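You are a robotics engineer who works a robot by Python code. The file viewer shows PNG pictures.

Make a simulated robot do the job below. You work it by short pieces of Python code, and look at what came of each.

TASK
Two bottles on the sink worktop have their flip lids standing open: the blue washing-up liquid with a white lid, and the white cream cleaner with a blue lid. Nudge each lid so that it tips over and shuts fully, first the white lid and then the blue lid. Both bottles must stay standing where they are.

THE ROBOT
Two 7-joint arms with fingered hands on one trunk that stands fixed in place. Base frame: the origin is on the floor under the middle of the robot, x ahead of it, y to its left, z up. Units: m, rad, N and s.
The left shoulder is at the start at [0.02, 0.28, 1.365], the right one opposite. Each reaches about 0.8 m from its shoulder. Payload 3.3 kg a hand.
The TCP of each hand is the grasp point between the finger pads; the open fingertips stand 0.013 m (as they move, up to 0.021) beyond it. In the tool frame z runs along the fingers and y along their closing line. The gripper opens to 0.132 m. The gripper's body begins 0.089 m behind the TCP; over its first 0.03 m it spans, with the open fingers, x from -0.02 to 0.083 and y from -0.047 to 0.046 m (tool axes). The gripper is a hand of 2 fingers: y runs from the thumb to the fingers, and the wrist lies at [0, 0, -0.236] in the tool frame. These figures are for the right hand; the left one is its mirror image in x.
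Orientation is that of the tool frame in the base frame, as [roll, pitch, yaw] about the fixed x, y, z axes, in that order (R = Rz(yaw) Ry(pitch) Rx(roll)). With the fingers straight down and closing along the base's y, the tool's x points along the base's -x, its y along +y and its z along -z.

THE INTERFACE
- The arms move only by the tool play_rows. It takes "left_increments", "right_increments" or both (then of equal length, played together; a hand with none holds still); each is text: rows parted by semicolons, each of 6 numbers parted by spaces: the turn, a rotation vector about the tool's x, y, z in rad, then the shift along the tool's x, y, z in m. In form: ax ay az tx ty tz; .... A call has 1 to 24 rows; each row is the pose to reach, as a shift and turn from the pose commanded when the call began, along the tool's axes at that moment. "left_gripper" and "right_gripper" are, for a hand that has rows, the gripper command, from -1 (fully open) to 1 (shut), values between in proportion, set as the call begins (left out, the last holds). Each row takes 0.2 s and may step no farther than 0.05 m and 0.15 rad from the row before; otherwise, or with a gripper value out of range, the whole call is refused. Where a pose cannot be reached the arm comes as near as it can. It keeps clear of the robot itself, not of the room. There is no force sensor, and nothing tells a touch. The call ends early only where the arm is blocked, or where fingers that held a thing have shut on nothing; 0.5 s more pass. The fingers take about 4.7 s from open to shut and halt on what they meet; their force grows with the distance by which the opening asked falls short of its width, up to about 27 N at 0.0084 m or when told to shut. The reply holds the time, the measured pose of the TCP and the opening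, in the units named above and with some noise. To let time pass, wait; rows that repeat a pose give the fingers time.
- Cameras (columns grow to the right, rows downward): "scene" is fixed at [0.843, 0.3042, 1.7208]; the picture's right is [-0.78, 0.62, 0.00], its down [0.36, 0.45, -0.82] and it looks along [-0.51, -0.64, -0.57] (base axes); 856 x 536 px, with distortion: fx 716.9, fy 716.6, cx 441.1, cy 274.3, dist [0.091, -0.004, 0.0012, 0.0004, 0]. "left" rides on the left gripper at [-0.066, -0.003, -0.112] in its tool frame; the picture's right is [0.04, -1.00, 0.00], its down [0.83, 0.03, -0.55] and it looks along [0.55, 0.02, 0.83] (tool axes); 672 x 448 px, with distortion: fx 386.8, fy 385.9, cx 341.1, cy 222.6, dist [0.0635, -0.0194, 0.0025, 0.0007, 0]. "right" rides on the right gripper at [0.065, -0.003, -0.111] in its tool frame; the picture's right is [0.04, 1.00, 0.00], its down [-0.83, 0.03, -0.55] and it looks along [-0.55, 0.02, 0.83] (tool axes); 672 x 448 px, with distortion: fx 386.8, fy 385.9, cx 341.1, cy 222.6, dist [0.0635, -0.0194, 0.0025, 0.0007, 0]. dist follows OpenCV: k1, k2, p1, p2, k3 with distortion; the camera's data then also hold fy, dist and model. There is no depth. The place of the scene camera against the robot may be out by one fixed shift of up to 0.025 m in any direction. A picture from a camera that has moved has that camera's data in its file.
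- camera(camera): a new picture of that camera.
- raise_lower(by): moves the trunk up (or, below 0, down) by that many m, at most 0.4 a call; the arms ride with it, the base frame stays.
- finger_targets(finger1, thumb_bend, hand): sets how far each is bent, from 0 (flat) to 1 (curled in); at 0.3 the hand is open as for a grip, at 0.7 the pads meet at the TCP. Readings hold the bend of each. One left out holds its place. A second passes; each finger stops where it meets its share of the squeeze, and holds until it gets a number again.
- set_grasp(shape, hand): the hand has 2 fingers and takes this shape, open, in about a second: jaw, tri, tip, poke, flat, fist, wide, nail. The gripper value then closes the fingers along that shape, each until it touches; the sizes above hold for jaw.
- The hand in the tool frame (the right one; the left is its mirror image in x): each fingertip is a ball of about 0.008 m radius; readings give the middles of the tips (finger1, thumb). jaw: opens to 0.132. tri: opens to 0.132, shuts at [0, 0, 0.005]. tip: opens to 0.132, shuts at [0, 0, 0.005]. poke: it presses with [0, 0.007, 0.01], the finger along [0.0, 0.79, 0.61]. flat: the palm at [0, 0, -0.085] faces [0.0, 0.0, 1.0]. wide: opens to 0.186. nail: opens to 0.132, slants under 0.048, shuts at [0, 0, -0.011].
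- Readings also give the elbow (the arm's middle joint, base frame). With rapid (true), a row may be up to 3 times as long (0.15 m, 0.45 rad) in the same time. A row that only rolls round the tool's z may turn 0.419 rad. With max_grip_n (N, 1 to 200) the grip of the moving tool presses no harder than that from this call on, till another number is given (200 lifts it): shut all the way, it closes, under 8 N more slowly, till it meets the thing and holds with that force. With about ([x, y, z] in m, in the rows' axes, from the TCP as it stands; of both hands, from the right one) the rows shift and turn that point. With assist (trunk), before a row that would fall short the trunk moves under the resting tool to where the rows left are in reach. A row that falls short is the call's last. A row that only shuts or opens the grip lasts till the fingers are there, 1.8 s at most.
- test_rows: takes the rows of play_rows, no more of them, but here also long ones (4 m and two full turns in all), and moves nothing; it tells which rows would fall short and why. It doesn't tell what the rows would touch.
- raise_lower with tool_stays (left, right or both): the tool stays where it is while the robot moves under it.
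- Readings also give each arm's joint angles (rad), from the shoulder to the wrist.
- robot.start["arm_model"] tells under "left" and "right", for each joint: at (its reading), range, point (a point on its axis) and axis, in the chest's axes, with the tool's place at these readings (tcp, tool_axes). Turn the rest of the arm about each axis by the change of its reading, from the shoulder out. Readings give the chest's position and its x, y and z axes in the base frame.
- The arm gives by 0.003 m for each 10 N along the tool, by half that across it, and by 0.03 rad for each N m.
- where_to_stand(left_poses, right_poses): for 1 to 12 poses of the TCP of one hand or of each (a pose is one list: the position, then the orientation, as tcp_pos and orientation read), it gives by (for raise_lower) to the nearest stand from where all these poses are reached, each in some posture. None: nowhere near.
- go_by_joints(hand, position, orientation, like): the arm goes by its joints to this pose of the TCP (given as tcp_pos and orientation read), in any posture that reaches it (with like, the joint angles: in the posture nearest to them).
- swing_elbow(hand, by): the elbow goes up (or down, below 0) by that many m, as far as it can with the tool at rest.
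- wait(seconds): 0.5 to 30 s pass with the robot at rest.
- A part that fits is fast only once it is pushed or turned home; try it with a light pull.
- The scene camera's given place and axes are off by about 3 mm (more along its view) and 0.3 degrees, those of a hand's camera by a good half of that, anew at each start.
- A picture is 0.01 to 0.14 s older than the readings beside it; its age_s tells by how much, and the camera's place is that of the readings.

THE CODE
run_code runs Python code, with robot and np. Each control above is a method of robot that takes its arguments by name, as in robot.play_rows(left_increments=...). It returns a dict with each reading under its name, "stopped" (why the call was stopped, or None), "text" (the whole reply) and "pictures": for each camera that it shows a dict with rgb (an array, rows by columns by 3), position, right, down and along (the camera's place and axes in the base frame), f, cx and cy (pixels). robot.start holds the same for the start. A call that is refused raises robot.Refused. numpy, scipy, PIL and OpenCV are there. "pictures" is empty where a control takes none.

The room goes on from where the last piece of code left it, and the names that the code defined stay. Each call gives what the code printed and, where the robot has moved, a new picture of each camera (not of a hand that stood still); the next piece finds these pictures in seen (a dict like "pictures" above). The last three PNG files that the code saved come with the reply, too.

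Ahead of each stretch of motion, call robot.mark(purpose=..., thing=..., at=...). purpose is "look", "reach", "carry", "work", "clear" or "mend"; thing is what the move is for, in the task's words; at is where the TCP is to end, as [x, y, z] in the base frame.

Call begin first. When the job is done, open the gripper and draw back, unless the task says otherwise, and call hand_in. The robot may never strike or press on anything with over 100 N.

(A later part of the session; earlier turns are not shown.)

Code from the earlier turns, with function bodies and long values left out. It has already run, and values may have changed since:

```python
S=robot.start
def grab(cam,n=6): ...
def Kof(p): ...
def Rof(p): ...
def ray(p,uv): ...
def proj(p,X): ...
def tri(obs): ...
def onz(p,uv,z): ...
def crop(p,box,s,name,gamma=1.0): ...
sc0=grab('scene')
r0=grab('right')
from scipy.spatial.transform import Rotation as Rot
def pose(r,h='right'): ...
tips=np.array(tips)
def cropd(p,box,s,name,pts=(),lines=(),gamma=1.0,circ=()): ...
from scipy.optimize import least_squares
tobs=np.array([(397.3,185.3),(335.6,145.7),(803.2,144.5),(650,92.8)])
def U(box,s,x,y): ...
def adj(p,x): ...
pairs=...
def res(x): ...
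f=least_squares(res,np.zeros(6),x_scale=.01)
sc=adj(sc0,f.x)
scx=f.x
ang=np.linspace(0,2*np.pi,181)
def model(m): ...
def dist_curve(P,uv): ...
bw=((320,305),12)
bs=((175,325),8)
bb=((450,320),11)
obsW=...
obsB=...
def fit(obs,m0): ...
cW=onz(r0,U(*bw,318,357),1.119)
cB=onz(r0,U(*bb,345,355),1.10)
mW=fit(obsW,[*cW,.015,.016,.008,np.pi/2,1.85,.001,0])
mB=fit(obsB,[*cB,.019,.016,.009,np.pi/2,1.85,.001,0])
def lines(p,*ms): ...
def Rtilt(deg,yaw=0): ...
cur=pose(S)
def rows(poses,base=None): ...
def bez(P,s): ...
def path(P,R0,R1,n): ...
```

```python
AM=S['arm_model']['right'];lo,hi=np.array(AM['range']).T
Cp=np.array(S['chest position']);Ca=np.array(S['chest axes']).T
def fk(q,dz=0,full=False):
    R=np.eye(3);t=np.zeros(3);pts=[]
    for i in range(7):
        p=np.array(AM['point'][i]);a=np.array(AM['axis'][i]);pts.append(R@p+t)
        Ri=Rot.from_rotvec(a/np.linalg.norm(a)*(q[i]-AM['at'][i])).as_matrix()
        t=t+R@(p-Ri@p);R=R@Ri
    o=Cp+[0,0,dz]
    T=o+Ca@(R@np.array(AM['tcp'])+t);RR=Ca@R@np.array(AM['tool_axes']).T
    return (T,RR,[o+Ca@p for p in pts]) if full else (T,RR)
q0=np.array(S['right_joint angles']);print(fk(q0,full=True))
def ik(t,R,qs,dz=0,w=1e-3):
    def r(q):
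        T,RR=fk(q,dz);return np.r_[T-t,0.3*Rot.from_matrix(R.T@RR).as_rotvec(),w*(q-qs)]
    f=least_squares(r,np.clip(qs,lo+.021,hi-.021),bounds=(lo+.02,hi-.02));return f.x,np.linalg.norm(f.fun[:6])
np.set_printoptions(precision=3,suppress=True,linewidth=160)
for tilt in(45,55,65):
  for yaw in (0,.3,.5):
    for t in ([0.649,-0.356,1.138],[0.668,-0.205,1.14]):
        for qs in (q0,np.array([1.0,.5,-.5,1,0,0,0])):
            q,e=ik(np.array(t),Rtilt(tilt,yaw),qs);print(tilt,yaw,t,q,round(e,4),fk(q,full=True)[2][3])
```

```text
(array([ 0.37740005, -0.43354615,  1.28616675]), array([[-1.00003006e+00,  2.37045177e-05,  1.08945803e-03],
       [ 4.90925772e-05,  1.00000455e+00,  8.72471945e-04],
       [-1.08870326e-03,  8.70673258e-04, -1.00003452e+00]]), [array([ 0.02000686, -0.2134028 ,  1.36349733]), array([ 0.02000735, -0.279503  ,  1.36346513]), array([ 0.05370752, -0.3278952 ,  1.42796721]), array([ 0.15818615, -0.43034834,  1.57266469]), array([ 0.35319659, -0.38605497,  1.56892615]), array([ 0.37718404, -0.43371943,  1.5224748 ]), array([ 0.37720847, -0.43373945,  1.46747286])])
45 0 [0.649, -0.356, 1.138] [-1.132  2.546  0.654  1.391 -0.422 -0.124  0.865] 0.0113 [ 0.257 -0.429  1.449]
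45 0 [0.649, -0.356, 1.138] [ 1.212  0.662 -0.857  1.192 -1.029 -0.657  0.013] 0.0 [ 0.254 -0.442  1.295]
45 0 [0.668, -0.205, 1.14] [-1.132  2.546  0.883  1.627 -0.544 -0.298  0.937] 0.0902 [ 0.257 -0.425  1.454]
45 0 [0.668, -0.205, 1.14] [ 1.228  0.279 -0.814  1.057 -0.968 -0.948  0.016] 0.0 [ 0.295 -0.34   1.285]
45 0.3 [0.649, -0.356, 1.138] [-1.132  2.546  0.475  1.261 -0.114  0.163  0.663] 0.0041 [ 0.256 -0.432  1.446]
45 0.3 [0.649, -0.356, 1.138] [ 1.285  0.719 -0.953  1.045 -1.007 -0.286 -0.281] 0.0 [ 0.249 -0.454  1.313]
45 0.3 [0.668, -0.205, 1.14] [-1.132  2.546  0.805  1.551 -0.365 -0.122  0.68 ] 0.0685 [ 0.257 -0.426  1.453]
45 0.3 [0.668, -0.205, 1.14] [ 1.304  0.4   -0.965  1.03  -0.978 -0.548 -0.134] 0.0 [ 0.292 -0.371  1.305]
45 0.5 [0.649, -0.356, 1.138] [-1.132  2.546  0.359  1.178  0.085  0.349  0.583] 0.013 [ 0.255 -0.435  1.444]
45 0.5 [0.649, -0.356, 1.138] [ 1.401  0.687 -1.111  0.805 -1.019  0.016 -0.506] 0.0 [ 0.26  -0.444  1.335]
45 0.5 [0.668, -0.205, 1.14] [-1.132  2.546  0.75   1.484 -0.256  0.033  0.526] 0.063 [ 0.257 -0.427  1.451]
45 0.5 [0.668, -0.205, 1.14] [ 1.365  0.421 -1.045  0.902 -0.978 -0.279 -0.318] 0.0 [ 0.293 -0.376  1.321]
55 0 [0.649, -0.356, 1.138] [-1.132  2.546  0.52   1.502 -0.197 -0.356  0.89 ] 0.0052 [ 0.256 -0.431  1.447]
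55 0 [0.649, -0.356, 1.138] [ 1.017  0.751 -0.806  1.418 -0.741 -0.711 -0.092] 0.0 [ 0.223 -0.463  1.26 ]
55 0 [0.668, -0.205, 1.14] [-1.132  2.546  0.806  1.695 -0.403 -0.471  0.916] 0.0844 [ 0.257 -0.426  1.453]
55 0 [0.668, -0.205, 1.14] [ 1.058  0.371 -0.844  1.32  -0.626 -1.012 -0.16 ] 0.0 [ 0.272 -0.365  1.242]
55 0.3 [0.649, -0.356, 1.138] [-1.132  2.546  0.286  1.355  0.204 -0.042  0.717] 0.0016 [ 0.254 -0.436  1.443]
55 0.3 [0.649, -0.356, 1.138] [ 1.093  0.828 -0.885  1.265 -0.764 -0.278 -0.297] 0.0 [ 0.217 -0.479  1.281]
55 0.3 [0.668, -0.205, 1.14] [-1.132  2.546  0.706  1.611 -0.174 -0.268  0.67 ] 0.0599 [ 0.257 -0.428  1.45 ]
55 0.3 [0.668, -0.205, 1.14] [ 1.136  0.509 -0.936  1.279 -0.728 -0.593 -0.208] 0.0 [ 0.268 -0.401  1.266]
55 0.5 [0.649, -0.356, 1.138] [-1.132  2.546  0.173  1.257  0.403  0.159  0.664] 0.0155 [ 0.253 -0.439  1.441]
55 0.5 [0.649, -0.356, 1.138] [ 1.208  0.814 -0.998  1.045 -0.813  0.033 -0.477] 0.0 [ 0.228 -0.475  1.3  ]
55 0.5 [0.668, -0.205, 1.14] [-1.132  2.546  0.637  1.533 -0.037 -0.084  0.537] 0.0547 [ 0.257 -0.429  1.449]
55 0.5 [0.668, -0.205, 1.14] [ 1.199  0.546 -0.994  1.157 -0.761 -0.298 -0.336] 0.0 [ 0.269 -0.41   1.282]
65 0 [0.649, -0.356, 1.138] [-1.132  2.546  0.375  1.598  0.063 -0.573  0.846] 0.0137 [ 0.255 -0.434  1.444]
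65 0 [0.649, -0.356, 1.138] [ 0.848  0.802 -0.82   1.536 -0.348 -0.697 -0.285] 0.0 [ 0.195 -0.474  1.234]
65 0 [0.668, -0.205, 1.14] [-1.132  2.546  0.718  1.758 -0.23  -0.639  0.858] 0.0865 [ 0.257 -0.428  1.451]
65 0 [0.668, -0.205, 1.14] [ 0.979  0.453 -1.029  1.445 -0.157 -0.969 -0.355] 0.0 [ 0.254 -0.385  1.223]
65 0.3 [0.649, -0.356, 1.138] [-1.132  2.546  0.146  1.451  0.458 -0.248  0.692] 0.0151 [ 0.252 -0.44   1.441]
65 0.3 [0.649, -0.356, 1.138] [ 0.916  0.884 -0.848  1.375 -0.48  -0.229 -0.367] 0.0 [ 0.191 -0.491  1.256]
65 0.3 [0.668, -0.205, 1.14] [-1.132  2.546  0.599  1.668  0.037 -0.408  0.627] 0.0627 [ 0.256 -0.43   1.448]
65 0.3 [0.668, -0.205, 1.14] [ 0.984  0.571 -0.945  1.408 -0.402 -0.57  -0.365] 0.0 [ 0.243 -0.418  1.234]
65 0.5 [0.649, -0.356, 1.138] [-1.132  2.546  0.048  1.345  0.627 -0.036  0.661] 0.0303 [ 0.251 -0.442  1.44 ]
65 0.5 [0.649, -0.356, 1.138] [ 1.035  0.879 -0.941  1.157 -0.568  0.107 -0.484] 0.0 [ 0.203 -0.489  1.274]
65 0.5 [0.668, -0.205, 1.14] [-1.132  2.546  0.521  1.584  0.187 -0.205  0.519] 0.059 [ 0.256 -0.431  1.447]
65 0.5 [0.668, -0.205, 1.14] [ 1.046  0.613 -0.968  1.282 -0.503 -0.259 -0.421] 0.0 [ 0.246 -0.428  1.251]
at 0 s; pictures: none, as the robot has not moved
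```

```python
Rw=Rtilt(52)
for wp in ([0.56,-0.37,1.24],[0.52,-0.38,1.24],[0.58,-0.36,1.23]):
  for qs in (np.array([.9,.9,-.7,1.6,-.9,-.7,0]),np.array([.7,1.3,-.4,1.6,-.7,-.5,0])):
    q1,e=ik(np.array(wp),Rw,qs);print(wp,q1,e)
    for s in np.linspace(0,1,7):
        T,RR,pts=fk(q0+(q1-q0)*s,full=True);print('   ',T,RR[:,2],RR[:,1],pts[3])
print(Rot.from_matrix(Rw).as_euler('xyz'))
print(onz(r0,(284,398),.908),onz(r0,(22,192),0))
```

```text
[0.56, -0.37, 1.24] [ 1.252  0.923 -0.713  1.806 -1.446 -0.654  0.533] 1.067095656225626e-05
    [ 0.377 -0.434  1.286] [ 0.001  0.001 -1.   ] [0.    1.    0.001] [ 0.158 -0.43   1.573]
    [ 0.349 -0.546  1.291] [ 0.193 -0.058 -0.98 ] [ 0.23   0.973 -0.012] [ 0.085 -0.495  1.55 ]
    [ 0.326 -0.607  1.248] [ 0.308 -0.075 -0.948] [0.371 0.927 0.047] [ 0.036 -0.542  1.491]
    [ 0.343 -0.611  1.188] [ 0.396 -0.057 -0.917] [0.402 0.908 0.117] [ 0.029 -0.567  1.416]
    [ 0.403 -0.564  1.15 ] [ 0.493 -0.029 -0.87 ] [0.329 0.932 0.155] [ 0.065 -0.568  1.35 ]
    [ 0.487 -0.479  1.165] [ 0.623 -0.012 -0.782] [0.177 0.976 0.126] [ 0.132 -0.545  1.315]
    [ 0.56 -0.37  1.24] [ 0.788  0.    -0.616] [-0.  1.  0.] [ 0.208 -0.501  1.324]
[0.56, -0.37, 1.24] [ 1.252  0.923 -0.713  1.806 -1.446 -0.654  0.533] 1.6330279056589615e-05
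    [ 0.377 -0.434  1.286] [ 0.001  0.001 -1.   ] [0.    1.    0.001] [ 0.158 -0.43   1.573]
    [ 0.349 -0.546  1.291] [ 0.193 -0.058 -0.98 ] [ 0.23   0.973 -0.012] [ 0.085 -0.495  1.55 ]
    [ 0.326 -0.607  1.248] [ 0.308 -0.075 -0.948] [0.371 0.927 0.047] [ 0.036 -0.542  1.491]
    [ 0.343 -0.611  1.188] [ 0.396 -0.057 -0.917] [0.402 0.908 0.117] [ 0.029 -0.567  1.416]
    [ 0.403 -0.564  1.15 ] [ 0.493 -0.029 -0.87 ] [0.329 0.932 0.155] [ 0.065 -0.568  1.35 ]
    [ 0.487 -0.479  1.165] [ 0.623 -0.012 -0.782] [0.177 0.976 0.126] [ 0.132 -0.545  1.315]
    [ 0.56 -0.37  1.24] [ 0.788  0.    -0.616] [-0.  1.  0.] [ 0.208 -0.501  1.324]
[0.52, -0.38, 1.24] [ 1.287  1.075 -0.794  2.01  -1.446 -0.569  0.687] 1.602877106120661e-05
    [ 0.377 -0.434  1.286] [ 0.001  0.001 -1.   ] [0.    1.    0.001] [ 0.158 -0.43   1.573]
    [ 0.342 -0.54   1.29 ] [ 0.165 -0.07  -0.984] [ 0.231  0.973 -0.03 ] [ 0.084 -0.49   1.556]
    [ 0.315 -0.596  1.251] [ 0.268 -0.091 -0.959] [0.371 0.929 0.016] [ 0.033 -0.536  1.504]
    [ 0.325 -0.599  1.197] [ 0.357 -0.076 -0.931] [0.401 0.913 0.08 ] [ 0.02  -0.563  1.435]
    [ 0.378 -0.556  1.162] [ 0.466 -0.05  -0.883] [0.33  0.936 0.121] [ 0.047 -0.571  1.372]
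    [ 0.453 -0.479  1.174] [ 0.613 -0.029 -0.789] [0.18  0.978 0.104] [ 0.106 -0.558  1.335]
    [ 0.52 -0.38  1.24] [ 0.788  0.    -0.616] [-0.  1.  0.] [ 0.176 -0.526  1.338]
[0.52, -0.38, 1.24] [ 1.287  1.075 -0.793  2.01  -1.446 -0.569  0.687] 2.37530287560548e-05
    [ 0.377 -0.434  1.286] [ 0.001  0.001 -1.   ] [0.    1.    0.001] [ 0.158 -0.43   1.573]
    [ 0.342 -0.54   1.29 ] [ 0.165 -0.07  -0.984] [ 0.231  0.973 -0.03 ] [ 0.084 -0.49   1.556]
    [ 0.315 -0.596  1.251] [ 0.268 -0.091 -0.959] [0.371 0.929 0.016] [ 0.033 -0.536  1.504]
    [ 0.325 -0.599  1.197] [ 0.357 -0.076 -0.931] [0.401 0.913 0.08 ] [ 0.02  -0.563  1.435]
    [ 0.378 -0.556  1.162] [ 0.466 -0.05  -0.883] [0.33  0.936 0.121] [ 0.047 -0.571  1.372]
    [ 0.453 -0.479  1.174] [ 0.613 -0.029 -0.789] [0.18  0.978 0.104] [ 0.106 -0.558  1.335]
    [ 0.52 -0.38  1.24] [ 0.788  0.    -0.616] [-0.  1.  0.] [ 0.176 -0.526  1.338]
[0.58, -0.36, 1.23] [ 1.218  0.848 -0.688  1.713 -1.401 -0.714  0.442] 8.653893475369382e-06
    [ 0.377 -0.434  1.286] [ 0.001  0.001 -1.   ] [0.    1.    0.001] [ 0.158 -0.43   1.573]
    [ 0.353 -0.55   1.289] [ 0.208 -0.054 -0.977] [ 0.225  0.974 -0.006] [ 0.085 -0.498  1.547]
    [ 0.334 -0.614  1.244] [ 0.33  -0.073 -0.941] [0.364 0.93  0.055] [ 0.038 -0.545  1.485]
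    [ 0.353 -0.618  1.18 ] [ 0.417 -0.056 -0.907] [0.395 0.91  0.125] [ 0.034 -0.569  1.406]
    [ 0.417 -0.568  1.139] [ 0.509 -0.027 -0.86 ] [0.324 0.932 0.162] [ 0.074 -0.566  1.338]
    [ 0.505 -0.477  1.153] [ 0.631 -0.009 -0.776] [0.175 0.976 0.131] [ 0.144 -0.537  1.303]
    [ 0.58 -0.36  1.23] [ 0.788  0.    -0.616] [-0.  1. -0.] [ 0.221 -0.486  1.312]
[0.58, -0.36, 1.23] [ 1.203  0.837 -0.658  1.71  -1.416 -0.726  0.434] 1.294445708628581e-05
    [ 0.377 -0.434  1.286] [ 0.001  0.001 -1.   ] [0.    1.    0.001] [ 0.158 -0.43   1.573]
    [ 0.354 -0.549  1.289] [ 0.208 -0.053 -0.977] [ 0.223  0.975 -0.006] [ 0.085 -0.498  1.547]
    [ 0.334 -0.613  1.244] [ 0.33  -0.073 -0.941] [0.362 0.931 0.055] [ 0.039 -0.545  1.484]
    [ 0.354 -0.618  1.18 ] [ 0.417 -0.057 -0.907] [0.393 0.911 0.124] [ 0.035 -0.569  1.405]
    [ 0.418 -0.568  1.139] [ 0.509 -0.028 -0.86 ] [0.323 0.933 0.16 ] [ 0.074 -0.566  1.336]
    [ 0.505 -0.477  1.153] [ 0.631 -0.01  -0.776] [0.174 0.976 0.129] [ 0.145 -0.536  1.3  ]
    [ 0.58 -0.36  1.23] [ 0.788  0.    -0.616] [-0.  1.  0.] [ 0.222 -0.484  1.309]
[3.142 0.908 3.142]
[ 1.089 -0.527  0.908] [ 1.139 -1.672  0.   ]
at 0 s; pictures: none, as the robot has not moved
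```

```python
Rw=Rtilt(54);wp=np.array([0.555,-0.37,1.22])
q1,e=ik(wp,Rw,np.array([1.1,1.0,-.9,1.7,-1.0,-.6,0.3]));print(q1,e)
robot.mark(purpose="reach",thing="white lid of the blue washing-up liquid",at=[0.649,-0.358,1.138])
r=robot.go_by_joints(hand='right',position=wp.tolist(),orientation=Rot.from_matrix(Rw).as_euler('xyz').tolist(),like=q1.tolist())
print(r['text']);cur=(wp,Rw)
```

```text
[ 1.241  1.023 -0.869  1.897 -1.246 -0.658  0.534] 4.876492168148694e-06
time: 3.7
left_tcp_pos: [0.2833, -0.0043, 1.4655]
left_orientation: [3.14, -0.003, -3.142]
left_gripper_width: 0.132
left_shape: jaw
left_bend: [0.3, 0.3]
left_fingertips: [[-0.0003, 0.0738, 0.0051], [0.0001, -0.0752, 0.0042]]
left_joint angles: [2.946, -0.295, -2.351, 1.047, -0.337, 1.756, -1.072]
left_elbow: [0.0951, 0.1761, 1.6289]
right_tcp_pos: [0.5544, -0.3709, 1.2184]
right_orientation: [-3.14, 0.942, 3.139]
right_gripper_width: 0.1322
right_shape: jaw
right_bend: [0.3, 0.3]
right_fingertips: [[-0.0003, 0.0744, 0.0052], [0.0001, -0.0736, 0.0056]]
right_joint angles: [1.262, 1.026, -0.895, 1.925, -1.26, -0.667, 0.576]
right_elbow: [0.1883, -0.5174, 1.331]
trunk travel left (down, up): [-0.646, 0.115]
chest position: [0.0039, -0.0022, 1.3626]
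chest axes: [[1.0, 0.0, -0.005], [0.0, 1.0, 0.0022], [0.005, -0.0022, 1.0]]
at 4 s; pictures: scene, right
```

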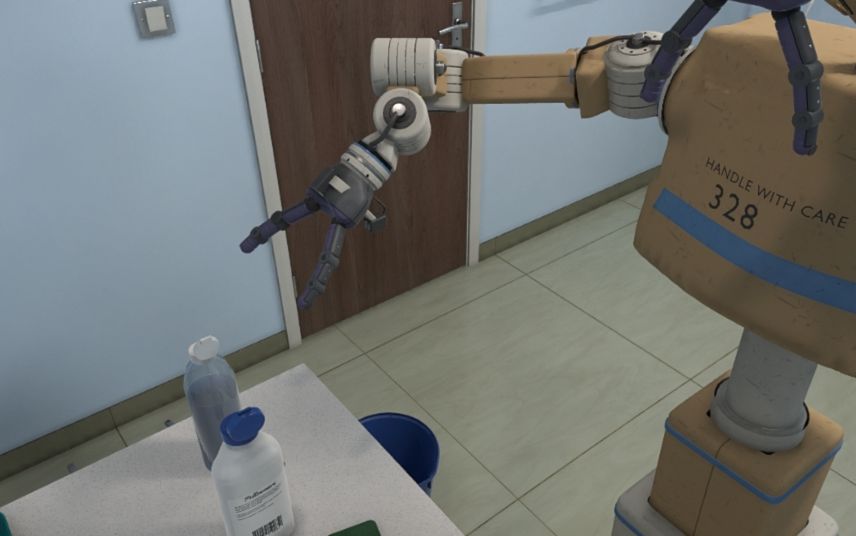

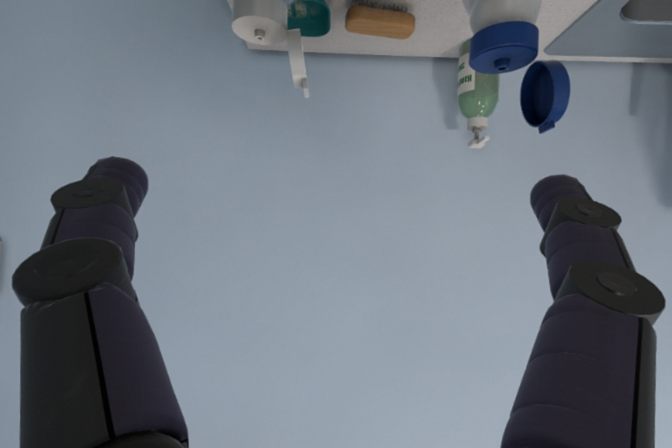

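```python
r1=grab('right');print(r1['position'])
cropd(r1,(220,0,330,110),9,'a.png',lines=lines(r1,mW),gamma=.8)
cropd(r1,(455,5,585,140),8,'b.png',lines=lines(r1,mB),gamma=.6)
print(tri([(r0,U(*bw,323,389)),(r1,(259.5,35))]),tri([(r0,U(*bb,364,405)),(r1,(502,68))]))
```

```text
[ 0.427 -0.372  1.231]
(array([ 0.652, -0.419,  1.113]), [array([-0.3, -0.3]), array([0.6, 0.7])]) (array([ 0.672, -0.268,  1.117]), [array([-0.2,  0. ]), array([0.4, 0. ])])
at 4 s; pictures: a.png, b.png
```

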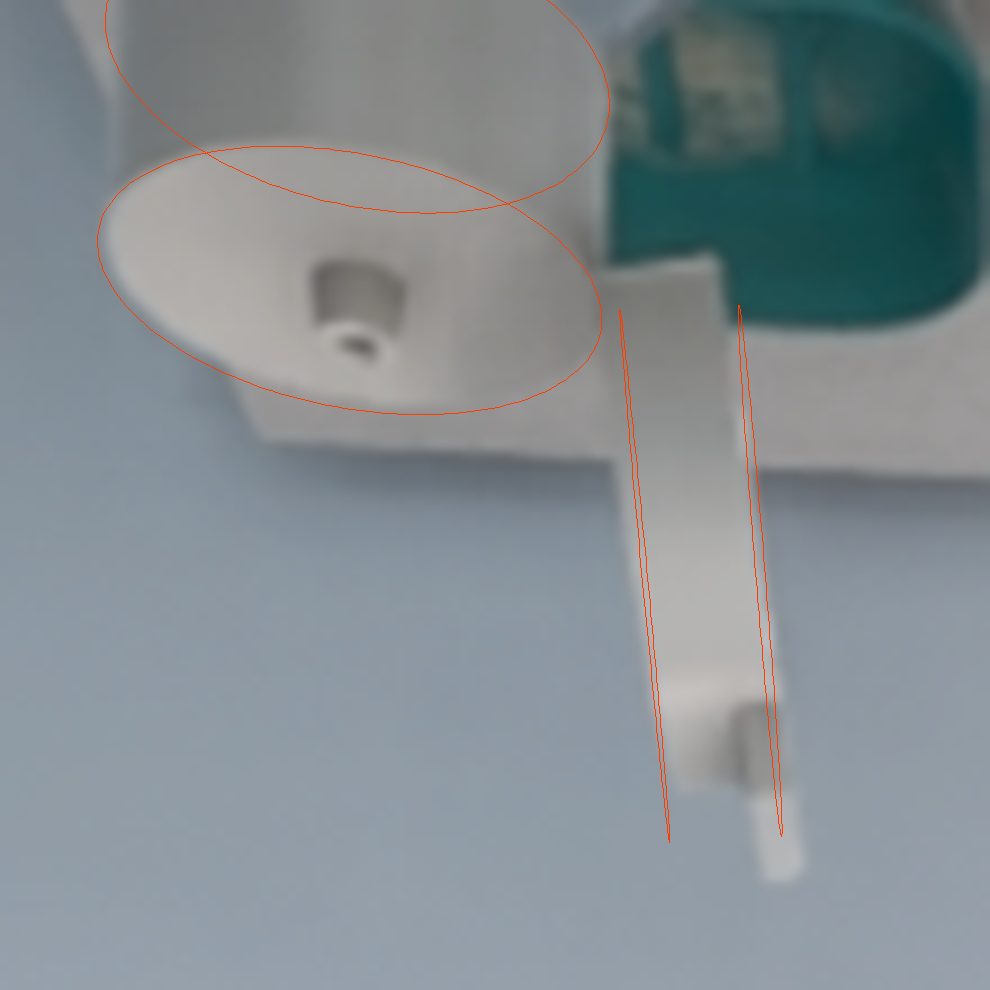

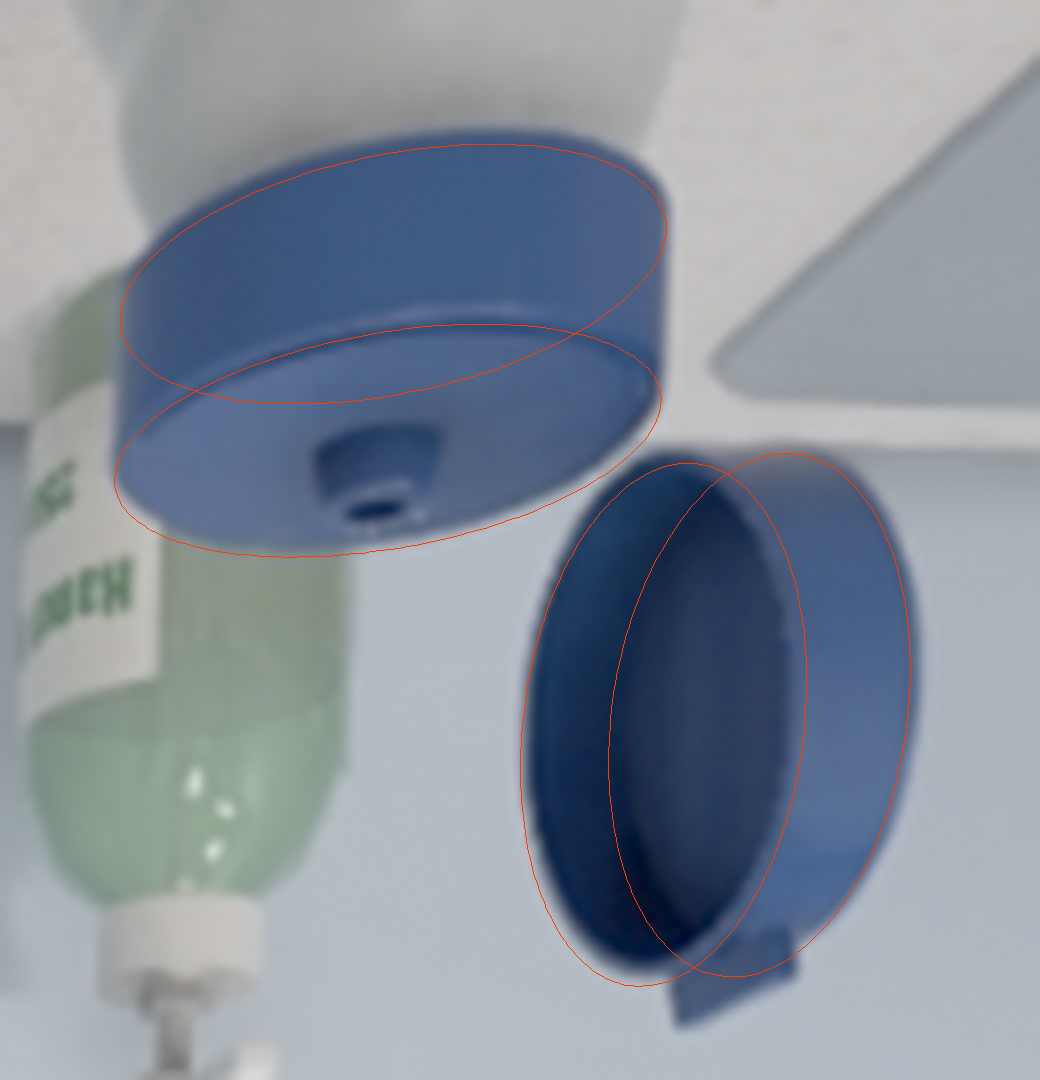

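```python
b1=((220,0),9);b2=((455,5),8)
obsW+=[(r1,'top',b1,[(106,240),(130,185),(200,152),(290,142),(400,160),(160,325),(260,385),(400,412),(520,398)]),
(r1,'rim',b1,[(603,272),(615,460),(640,620),(672,785)]),(r1,'lid',b1,[(718,260),(748,460),(780,680),(790,790)])]
obsB+=[(r1,'top',b2,[(113,475),(160,405),(300,340),(460,315),(590,333),(660,395),(600,470),(460,530),(300,553),(170,532)]),
(r1,'bot',b2,[(160,230),(300,160),(480,128),(610,148),(668,210)]),
(r1,'rim',b2,[(675,453),(600,500),(545,610),(525,770),(560,920),(640,975),(730,915),(785,790),(795,650),(765,520)]),
(r1,'lid',b2,[(790,445),(870,490),(920,650),(895,800),(840,900)])]
mW=fit(obsW,mW);mB=fit(obsB,mB)
P=path([cur[0],(0.59,-0.357,1.19),(0.62,-0.357,1.158)],Rw,Rw,18)
r=robot.play_rows(right_increments=rows(P),right_gripper=1,max_grip_n=10)
print(r['text']);cur=P[-1]
```

```text
[ 0.65  -0.419  1.112  0.016  0.014  0.007  1.55   1.738  0.     0.   ] [88.807 99.582] 0.6361624053094497
[ 0.67  -0.269  1.113  0.019  0.014  0.008  1.553  1.708  0.001  0.001] [88.968 97.832] 0.703709814500581
time: 12.6
left_tcp_pos: [0.2833, -0.0044, 1.4655]
left_orientation: [3.14, -0.003, -3.142]
left_gripper_width: 0.132
left_shape: jaw
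left_bend: [0.3, 0.3]
left_fingertips: [[-0.0003, 0.0738, 0.0051], [0.0001, -0.0752, 0.0042]]
left_joint angles: [2.946, -0.297, -2.349, 1.047, -0.339, 1.756, -1.07]
left_elbow: [0.092, 0.1779, 1.6284]
right_tcp_pos: [0.6191, -0.3581, 1.1575]
right_orientation: [-3.14, 0.942, 3.139]
right_gripper_width: 0.0
right_shape: jaw
right_bend: [0.71, 0.7]
right_fingertips: [[0.0, 0.0037, 0.0052], [0.0004, -0.0078, 0.0043]]
right_joint angles: [1.152, 0.876, -0.981, 1.613, -0.881, -0.71, 0.209]
right_elbow: [0.2146, -0.4872, 1.2966]
right joints allow a turn about the tool's z of: [5.76, -3.84]
trunk travel left (down, up): [-0.646, 0.115]
chest position: [0.0042, -0.0021, 1.3626]
chest axes: [[1.0, 0.0, -0.0053], [0.0, 1.0, 0.0021], [0.0053, -0.0021, 1.0]]
at 13 s; pictures: scene, right
```

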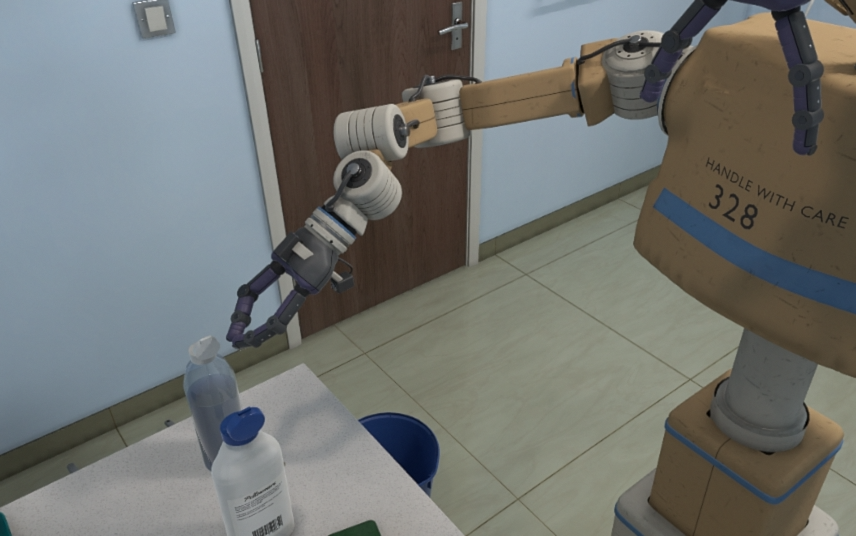

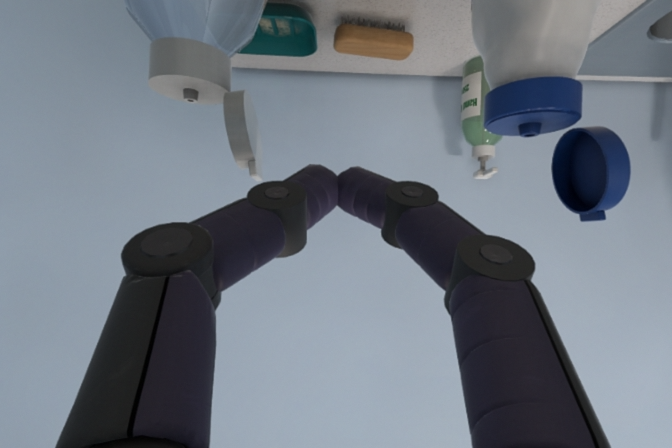

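```python
r2=grab('right');t,R=pose(r)
np.set_printoptions(precision=4)
def intool(uv,x=0.0095):
    o,d=ray(r2,uv);o=R.T@(o-t);d=R.T@d;return o+d*(x-o[0])/d[0]
for uv in [(276,192),(247,196),(166,241),(122,255),(411,192),(495,254)]:print(uv,intool(uv))
cropd(r2,(130,20,400,270),4,'a.png',lines=lines(r2,mW),gamma=.6)
cropd(r2,(470,60,650,230),6,'b.png',lines=lines(r2,mB),gamma=.6)
s2=grab('scene');crop(s2,(175,270,315,390),8,'c.png',.7)
print(tri([(r0,U(*bw,323,389)),(r1,(259.5,38)),(r2,(190.5,99))]),tri([(r0,U(*bb,364,405)),(r1,(501.5,68.3)),(r2,(529,135))]))
print(mW,mB)
```

```text
(276, 192) [ 0.0095 -0.0181 -0.0118]
(247, 196) [ 0.0095 -0.0259 -0.0147]
(166, 241) [ 0.0095 -0.0399 -0.0368]
(122, 255) [ 0.0095 -0.0472 -0.0423]
(411, 192) [ 0.0095  0.0215 -0.0088]
(495, 254) [ 0.0095  0.0368 -0.0377]
(array([ 0.6499, -0.4187,  1.1151]), [array([-0.1, -0.1]), array([-0.2, -0.5]), array([0.8, 0.9])]) (array([ 0.6714, -0.2687,  1.1177]), [array([-0.7,  0.2]), array([-0.1,  0.2]), array([ 2.1, -0.4])])
[ 0.65   -0.4188  1.1116  0.0158  0.0137  0.0074  1.55    1.738   0.0004  0.0002] [ 0.6699 -0.2693  1.113   0.0195  0.0138  0.0081  1.5528  1.7075  0.001   0.0012]
at 13 s; pictures: a.png, b.png, c.png
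```

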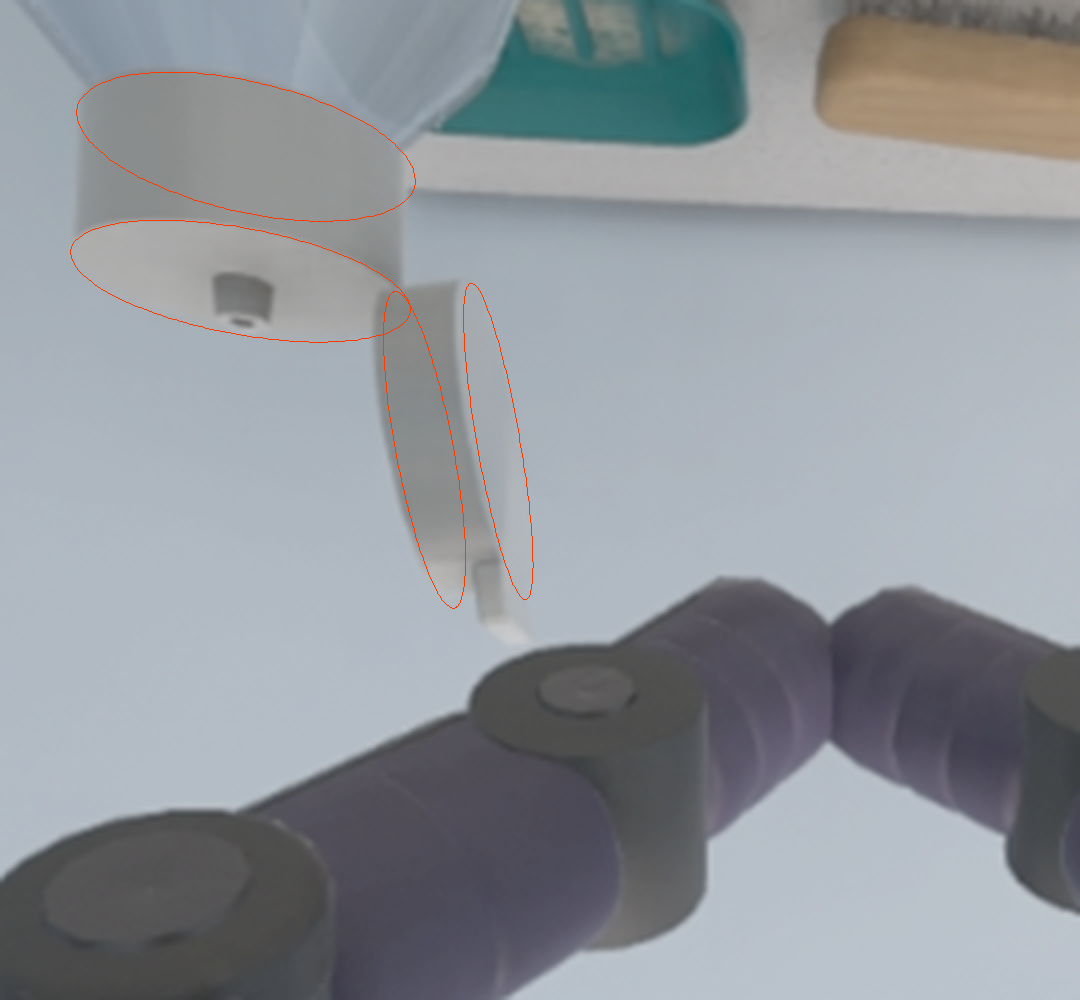

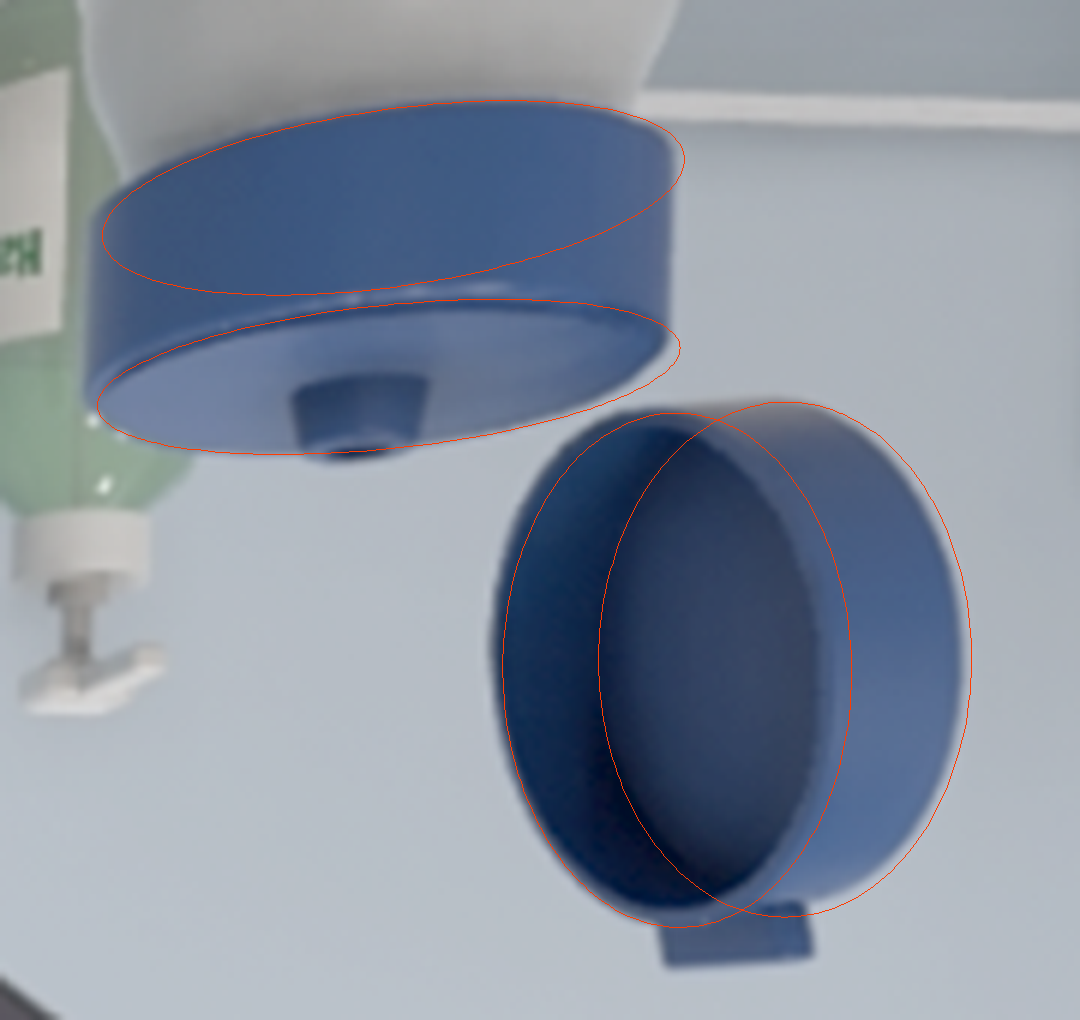

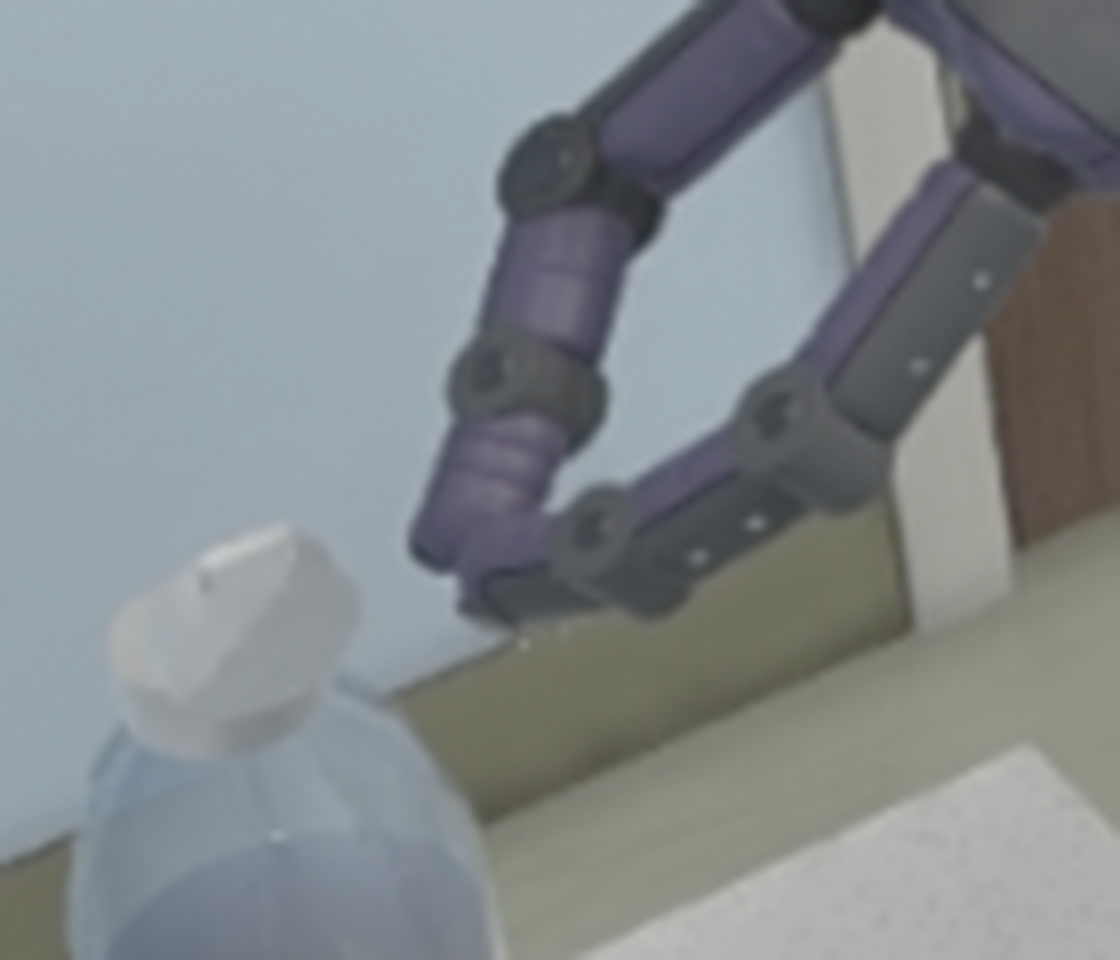

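```python
chain=[np.array([[0,-.0078,.0043],[0,-.019,-.012],[0,-.04,-.037]]),np.array([[0,.005,.0052],[0,.0215,-.009],[0,.037,-.038]])]
FP=np.array([c[i]+(c[i+1]-c[i])*s for c in chain for i in(0,1) for s in np.linspace(0,1,8)])
def clear(m,th,t,R):
    mm=np.array(m);mm[7]=th;_,g=model(mm);X=t+FP@R.T-g['L'];h=X@g['n'];rho=np.hypot(X@g['a'],X@g['w'])
    d=np.hypot(np.maximum(rho-m[3],0),np.maximum(np.maximum(h-m[5],-h),0))-.0085;i=d.argmin()
    return d[i],i,X[i]@g['a']+m[3],X[i]@g['w']
def sim(m,ts,R):
    th=m[7]
    for t in ts:
        while th>0 and clear(m,th,t,R)[0]<0: th-=.005
        print(t,round(np.degrees(th)),np.array(clear(m,th,t,R)))
sim(mW,[np.array([.645,y,1.140]) for y in np.arange(-.36,-.425,-.005)],Rw)
print()
sim(mB,[np.array([.666,y,1.147]) for y in np.arange(-.205,-.275,-.005)],Rw)
```

```text
[ 0.645 -0.36   1.14 ] 100 [0.0068 6.     0.0373 0.0137]
[ 0.645 -0.365  1.14 ] 100 [0.0027 5.     0.0354 0.0117]
[ 0.645 -0.37   1.14 ] 95 [0.     5.     0.0335 0.0116]
[ 0.645 -0.375  1.14 ] 84 [0.     6.     0.0322 0.0134]
[ 0.645 -0.38   1.14 ] 73 [0.0001 6.     0.0306 0.0133]
[ 0.645 -0.385  1.14 ] 64 [0.     6.     0.0301 0.0132]
[ 0.645 -0.39   1.14 ] 55 [0.0001 5.     0.0283 0.0112]
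[ 0.645 -0.395  1.14 ] 48 [0.0001 5.     0.0294 0.0111]
[ 0.645 -0.4    1.14 ] 41 [0.0001 4.     0.029  0.0092]
[ 0.645 -0.405  1.14 ] 34 [0.     0.     0.0223 0.0016]
[ 0.645 -0.41   1.14 ] 28 [0.     0.     0.025  0.0015]
[ 0.645 -0.415  1.14 ] 23 [0.     0.     0.0282 0.0014]
[ 0.645 -0.42   1.14 ] 20 [0.     0.     0.0319 0.0013]

[ 0.666 -0.205  1.147] 98 [0.0047 9.     0.0435 0.0173]
[ 0.666 -0.21   1.147] 98 [0.001  7.     0.0412 0.0143]
[ 0.666 -0.215  1.147] 90 [0.0001 7.     0.039  0.0142]
[ 0.666 -0.22   1.147] 82 [0.0001 7.     0.0372 0.0142]
[ 0.666 -0.225  1.147] 74 [0.0001 9.     0.0389 0.0169]
[ 0.666 -0.23   1.147] 67 [0.     7.     0.0358 0.014 ]
[ 0.666 -0.235  1.147] 60 [0.     7.     0.0363 0.0139]
[ 0.666 -0.24   1.147] 54 [0.     6.     0.0353 0.0119]
[ 0.666 -0.245  1.147] 48 [0.0002 6.     0.0368 0.0118]
[ 0.666 -0.25   1.147] 43 [0.0001 5.     0.0368 0.0099]
[ 0.666 -0.255  1.147] 37 [0.0001 0.     0.0285 0.0005]
[ 0.666 -0.26   1.147] 32 [0.     0.     0.0312 0.0004]
[ 0.666 -0.265  1.147] 28 [0.     0.     0.0344 0.0004]
[ 0.666 -0.27   1.147] 24 [0.0001 0.     0.038  0.0003]
[ 0.666 -0.275  1.147] 22 [0.     0.     0.042  0.0002]
at 13 s; pictures: none, as the robot has not moved
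```

```python
A=np.array([.644,-.363,1.140])
ss=np.array([.05,.17,.33,.5,.66,.8,.91,1])
P=[(bez([cur[0],(.641,-.352,1.141),A],s),Rw) for s in ss]
P+=[(np.array([.644,y,1.140]),Rw) for y in (-.366,-.370,-.374,-.378,-.382,-.386,-.390,-.394,-.397,-.398)]
print(robot.test_rows(right_increments=rows(P))['text'])
robot.mark(purpose="work",thing="white lid of the blue washing-up liquid",at=P[-1][0].tolist())
r=robot.play_rows(right_increments=rows(P));cur=P[-1]
def brief(r):print({k:r[k] for k in('stopped','time','right_tcp_pos','right_orientation','right_fingertips','right_joint angles')})
brief(r)
r3=grab('right');cropd(r3,(190,50,430,250),5,'a.png',lines=lines(r3,mW)[:2],gamma=.7)
```

```text
every row is in reach
right fingertips at the last pose, as now bent (base frame): [[0.648, -0.394, 1.137], [0.648, -0.406, 1.137]]
{'stopped': None, 'time': 16.5, 'right_tcp_pos': [0.6437, -0.3992, 1.1398], 'right_orientation': [-3.14, 0.942, 3.139], 'right_fingertips': [[0.0004, 0.0051, 0.0049], [-0.0006, -0.0087, 0.0039]], 'right_joint angles': [1.134, 0.885, -1.0, 1.421, -0.735, -0.569, 0.021]}
at 17 s; pictures: scene, right, a.png
```

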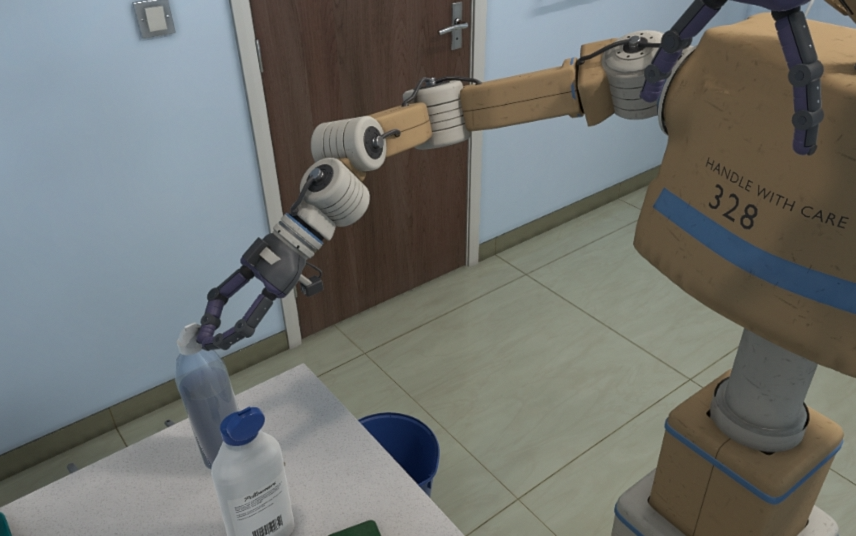

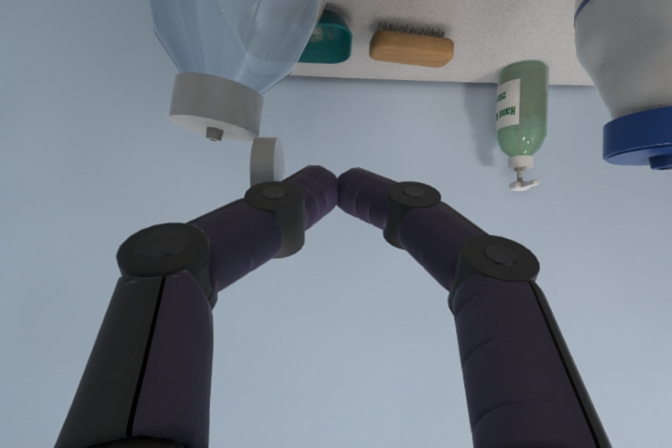

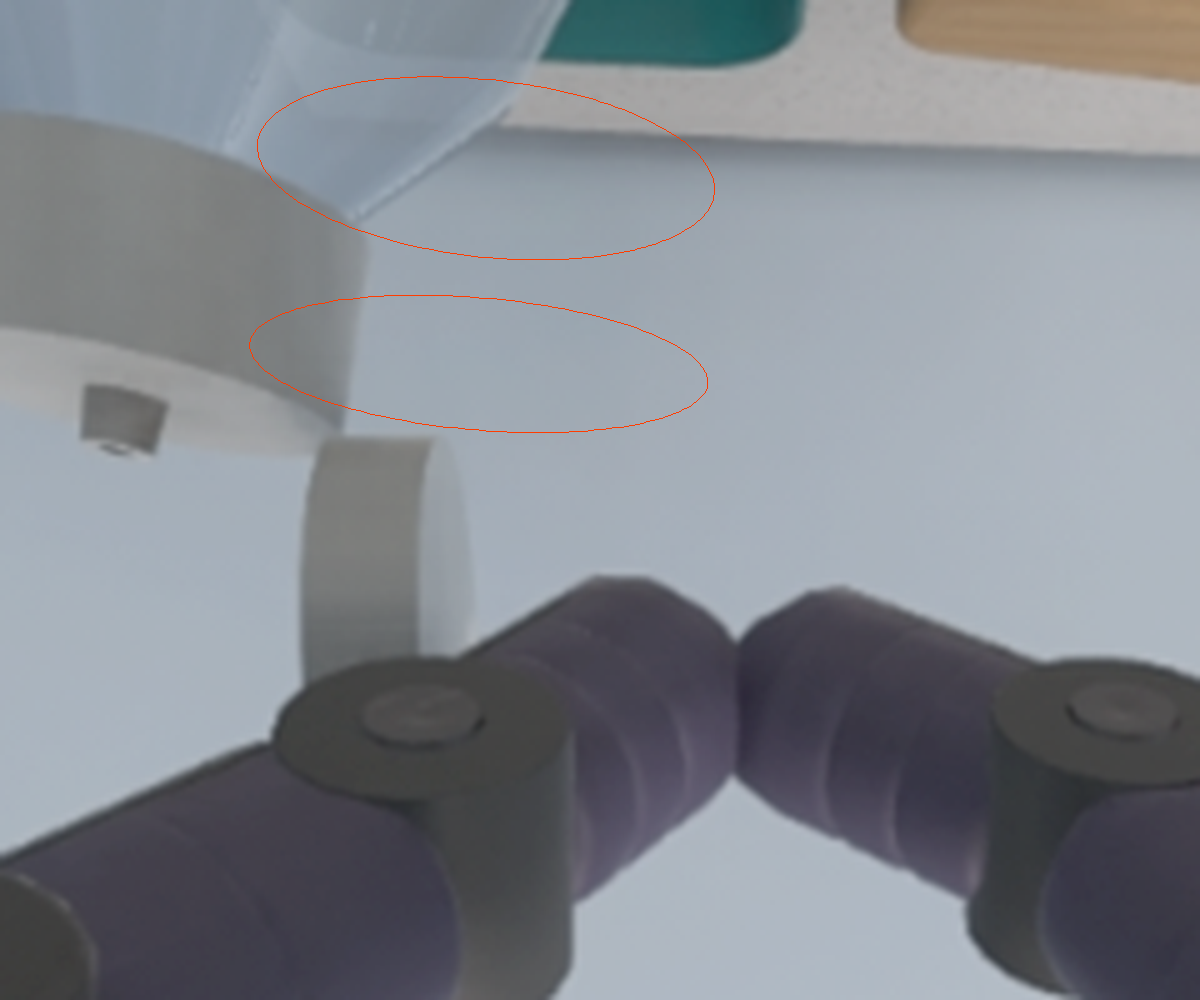

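```python
s3=grab('scene');crop(s3,(160,290,280,480),6,'b.png',.7)
P=path([cur[0],np.array([.644,-.362,1.140])],Rw,Rw,16)
robot.mark(purpose="mend",thing="blue washing-up liquid bottle, let back upright",at=P[-1][0].tolist())
r=robot.play_rows(right_increments=rows(P));cur=P[-1];brief(r)
r4=grab('right');cropd(r4,(130,50,400,250),5,'a.png',lines=lines(r4,mW),gamma=.7)
s4=adj(grab('scene'),scx);cropd(s4,(160,290,280,480),6,'c.png',lines=lines(s4,mW),gamma=.7)
```

```text
{'stopped': None, 'time': 19.9, 'right_tcp_pos': [0.6446, -0.3602, 1.1398], 'right_orientation': [-3.14, 0.942, 3.139], 'right_fingertips': [[0.0004, 0.0051, 0.0049], [-0.0006, -0.0087, 0.0039]], 'right_joint angles': [1.136, 0.819, -1.004, 1.464, -0.757, -0.667, 0.073]}
at 20 s; pictures: scene, right, b.png, a.png, c.png
```

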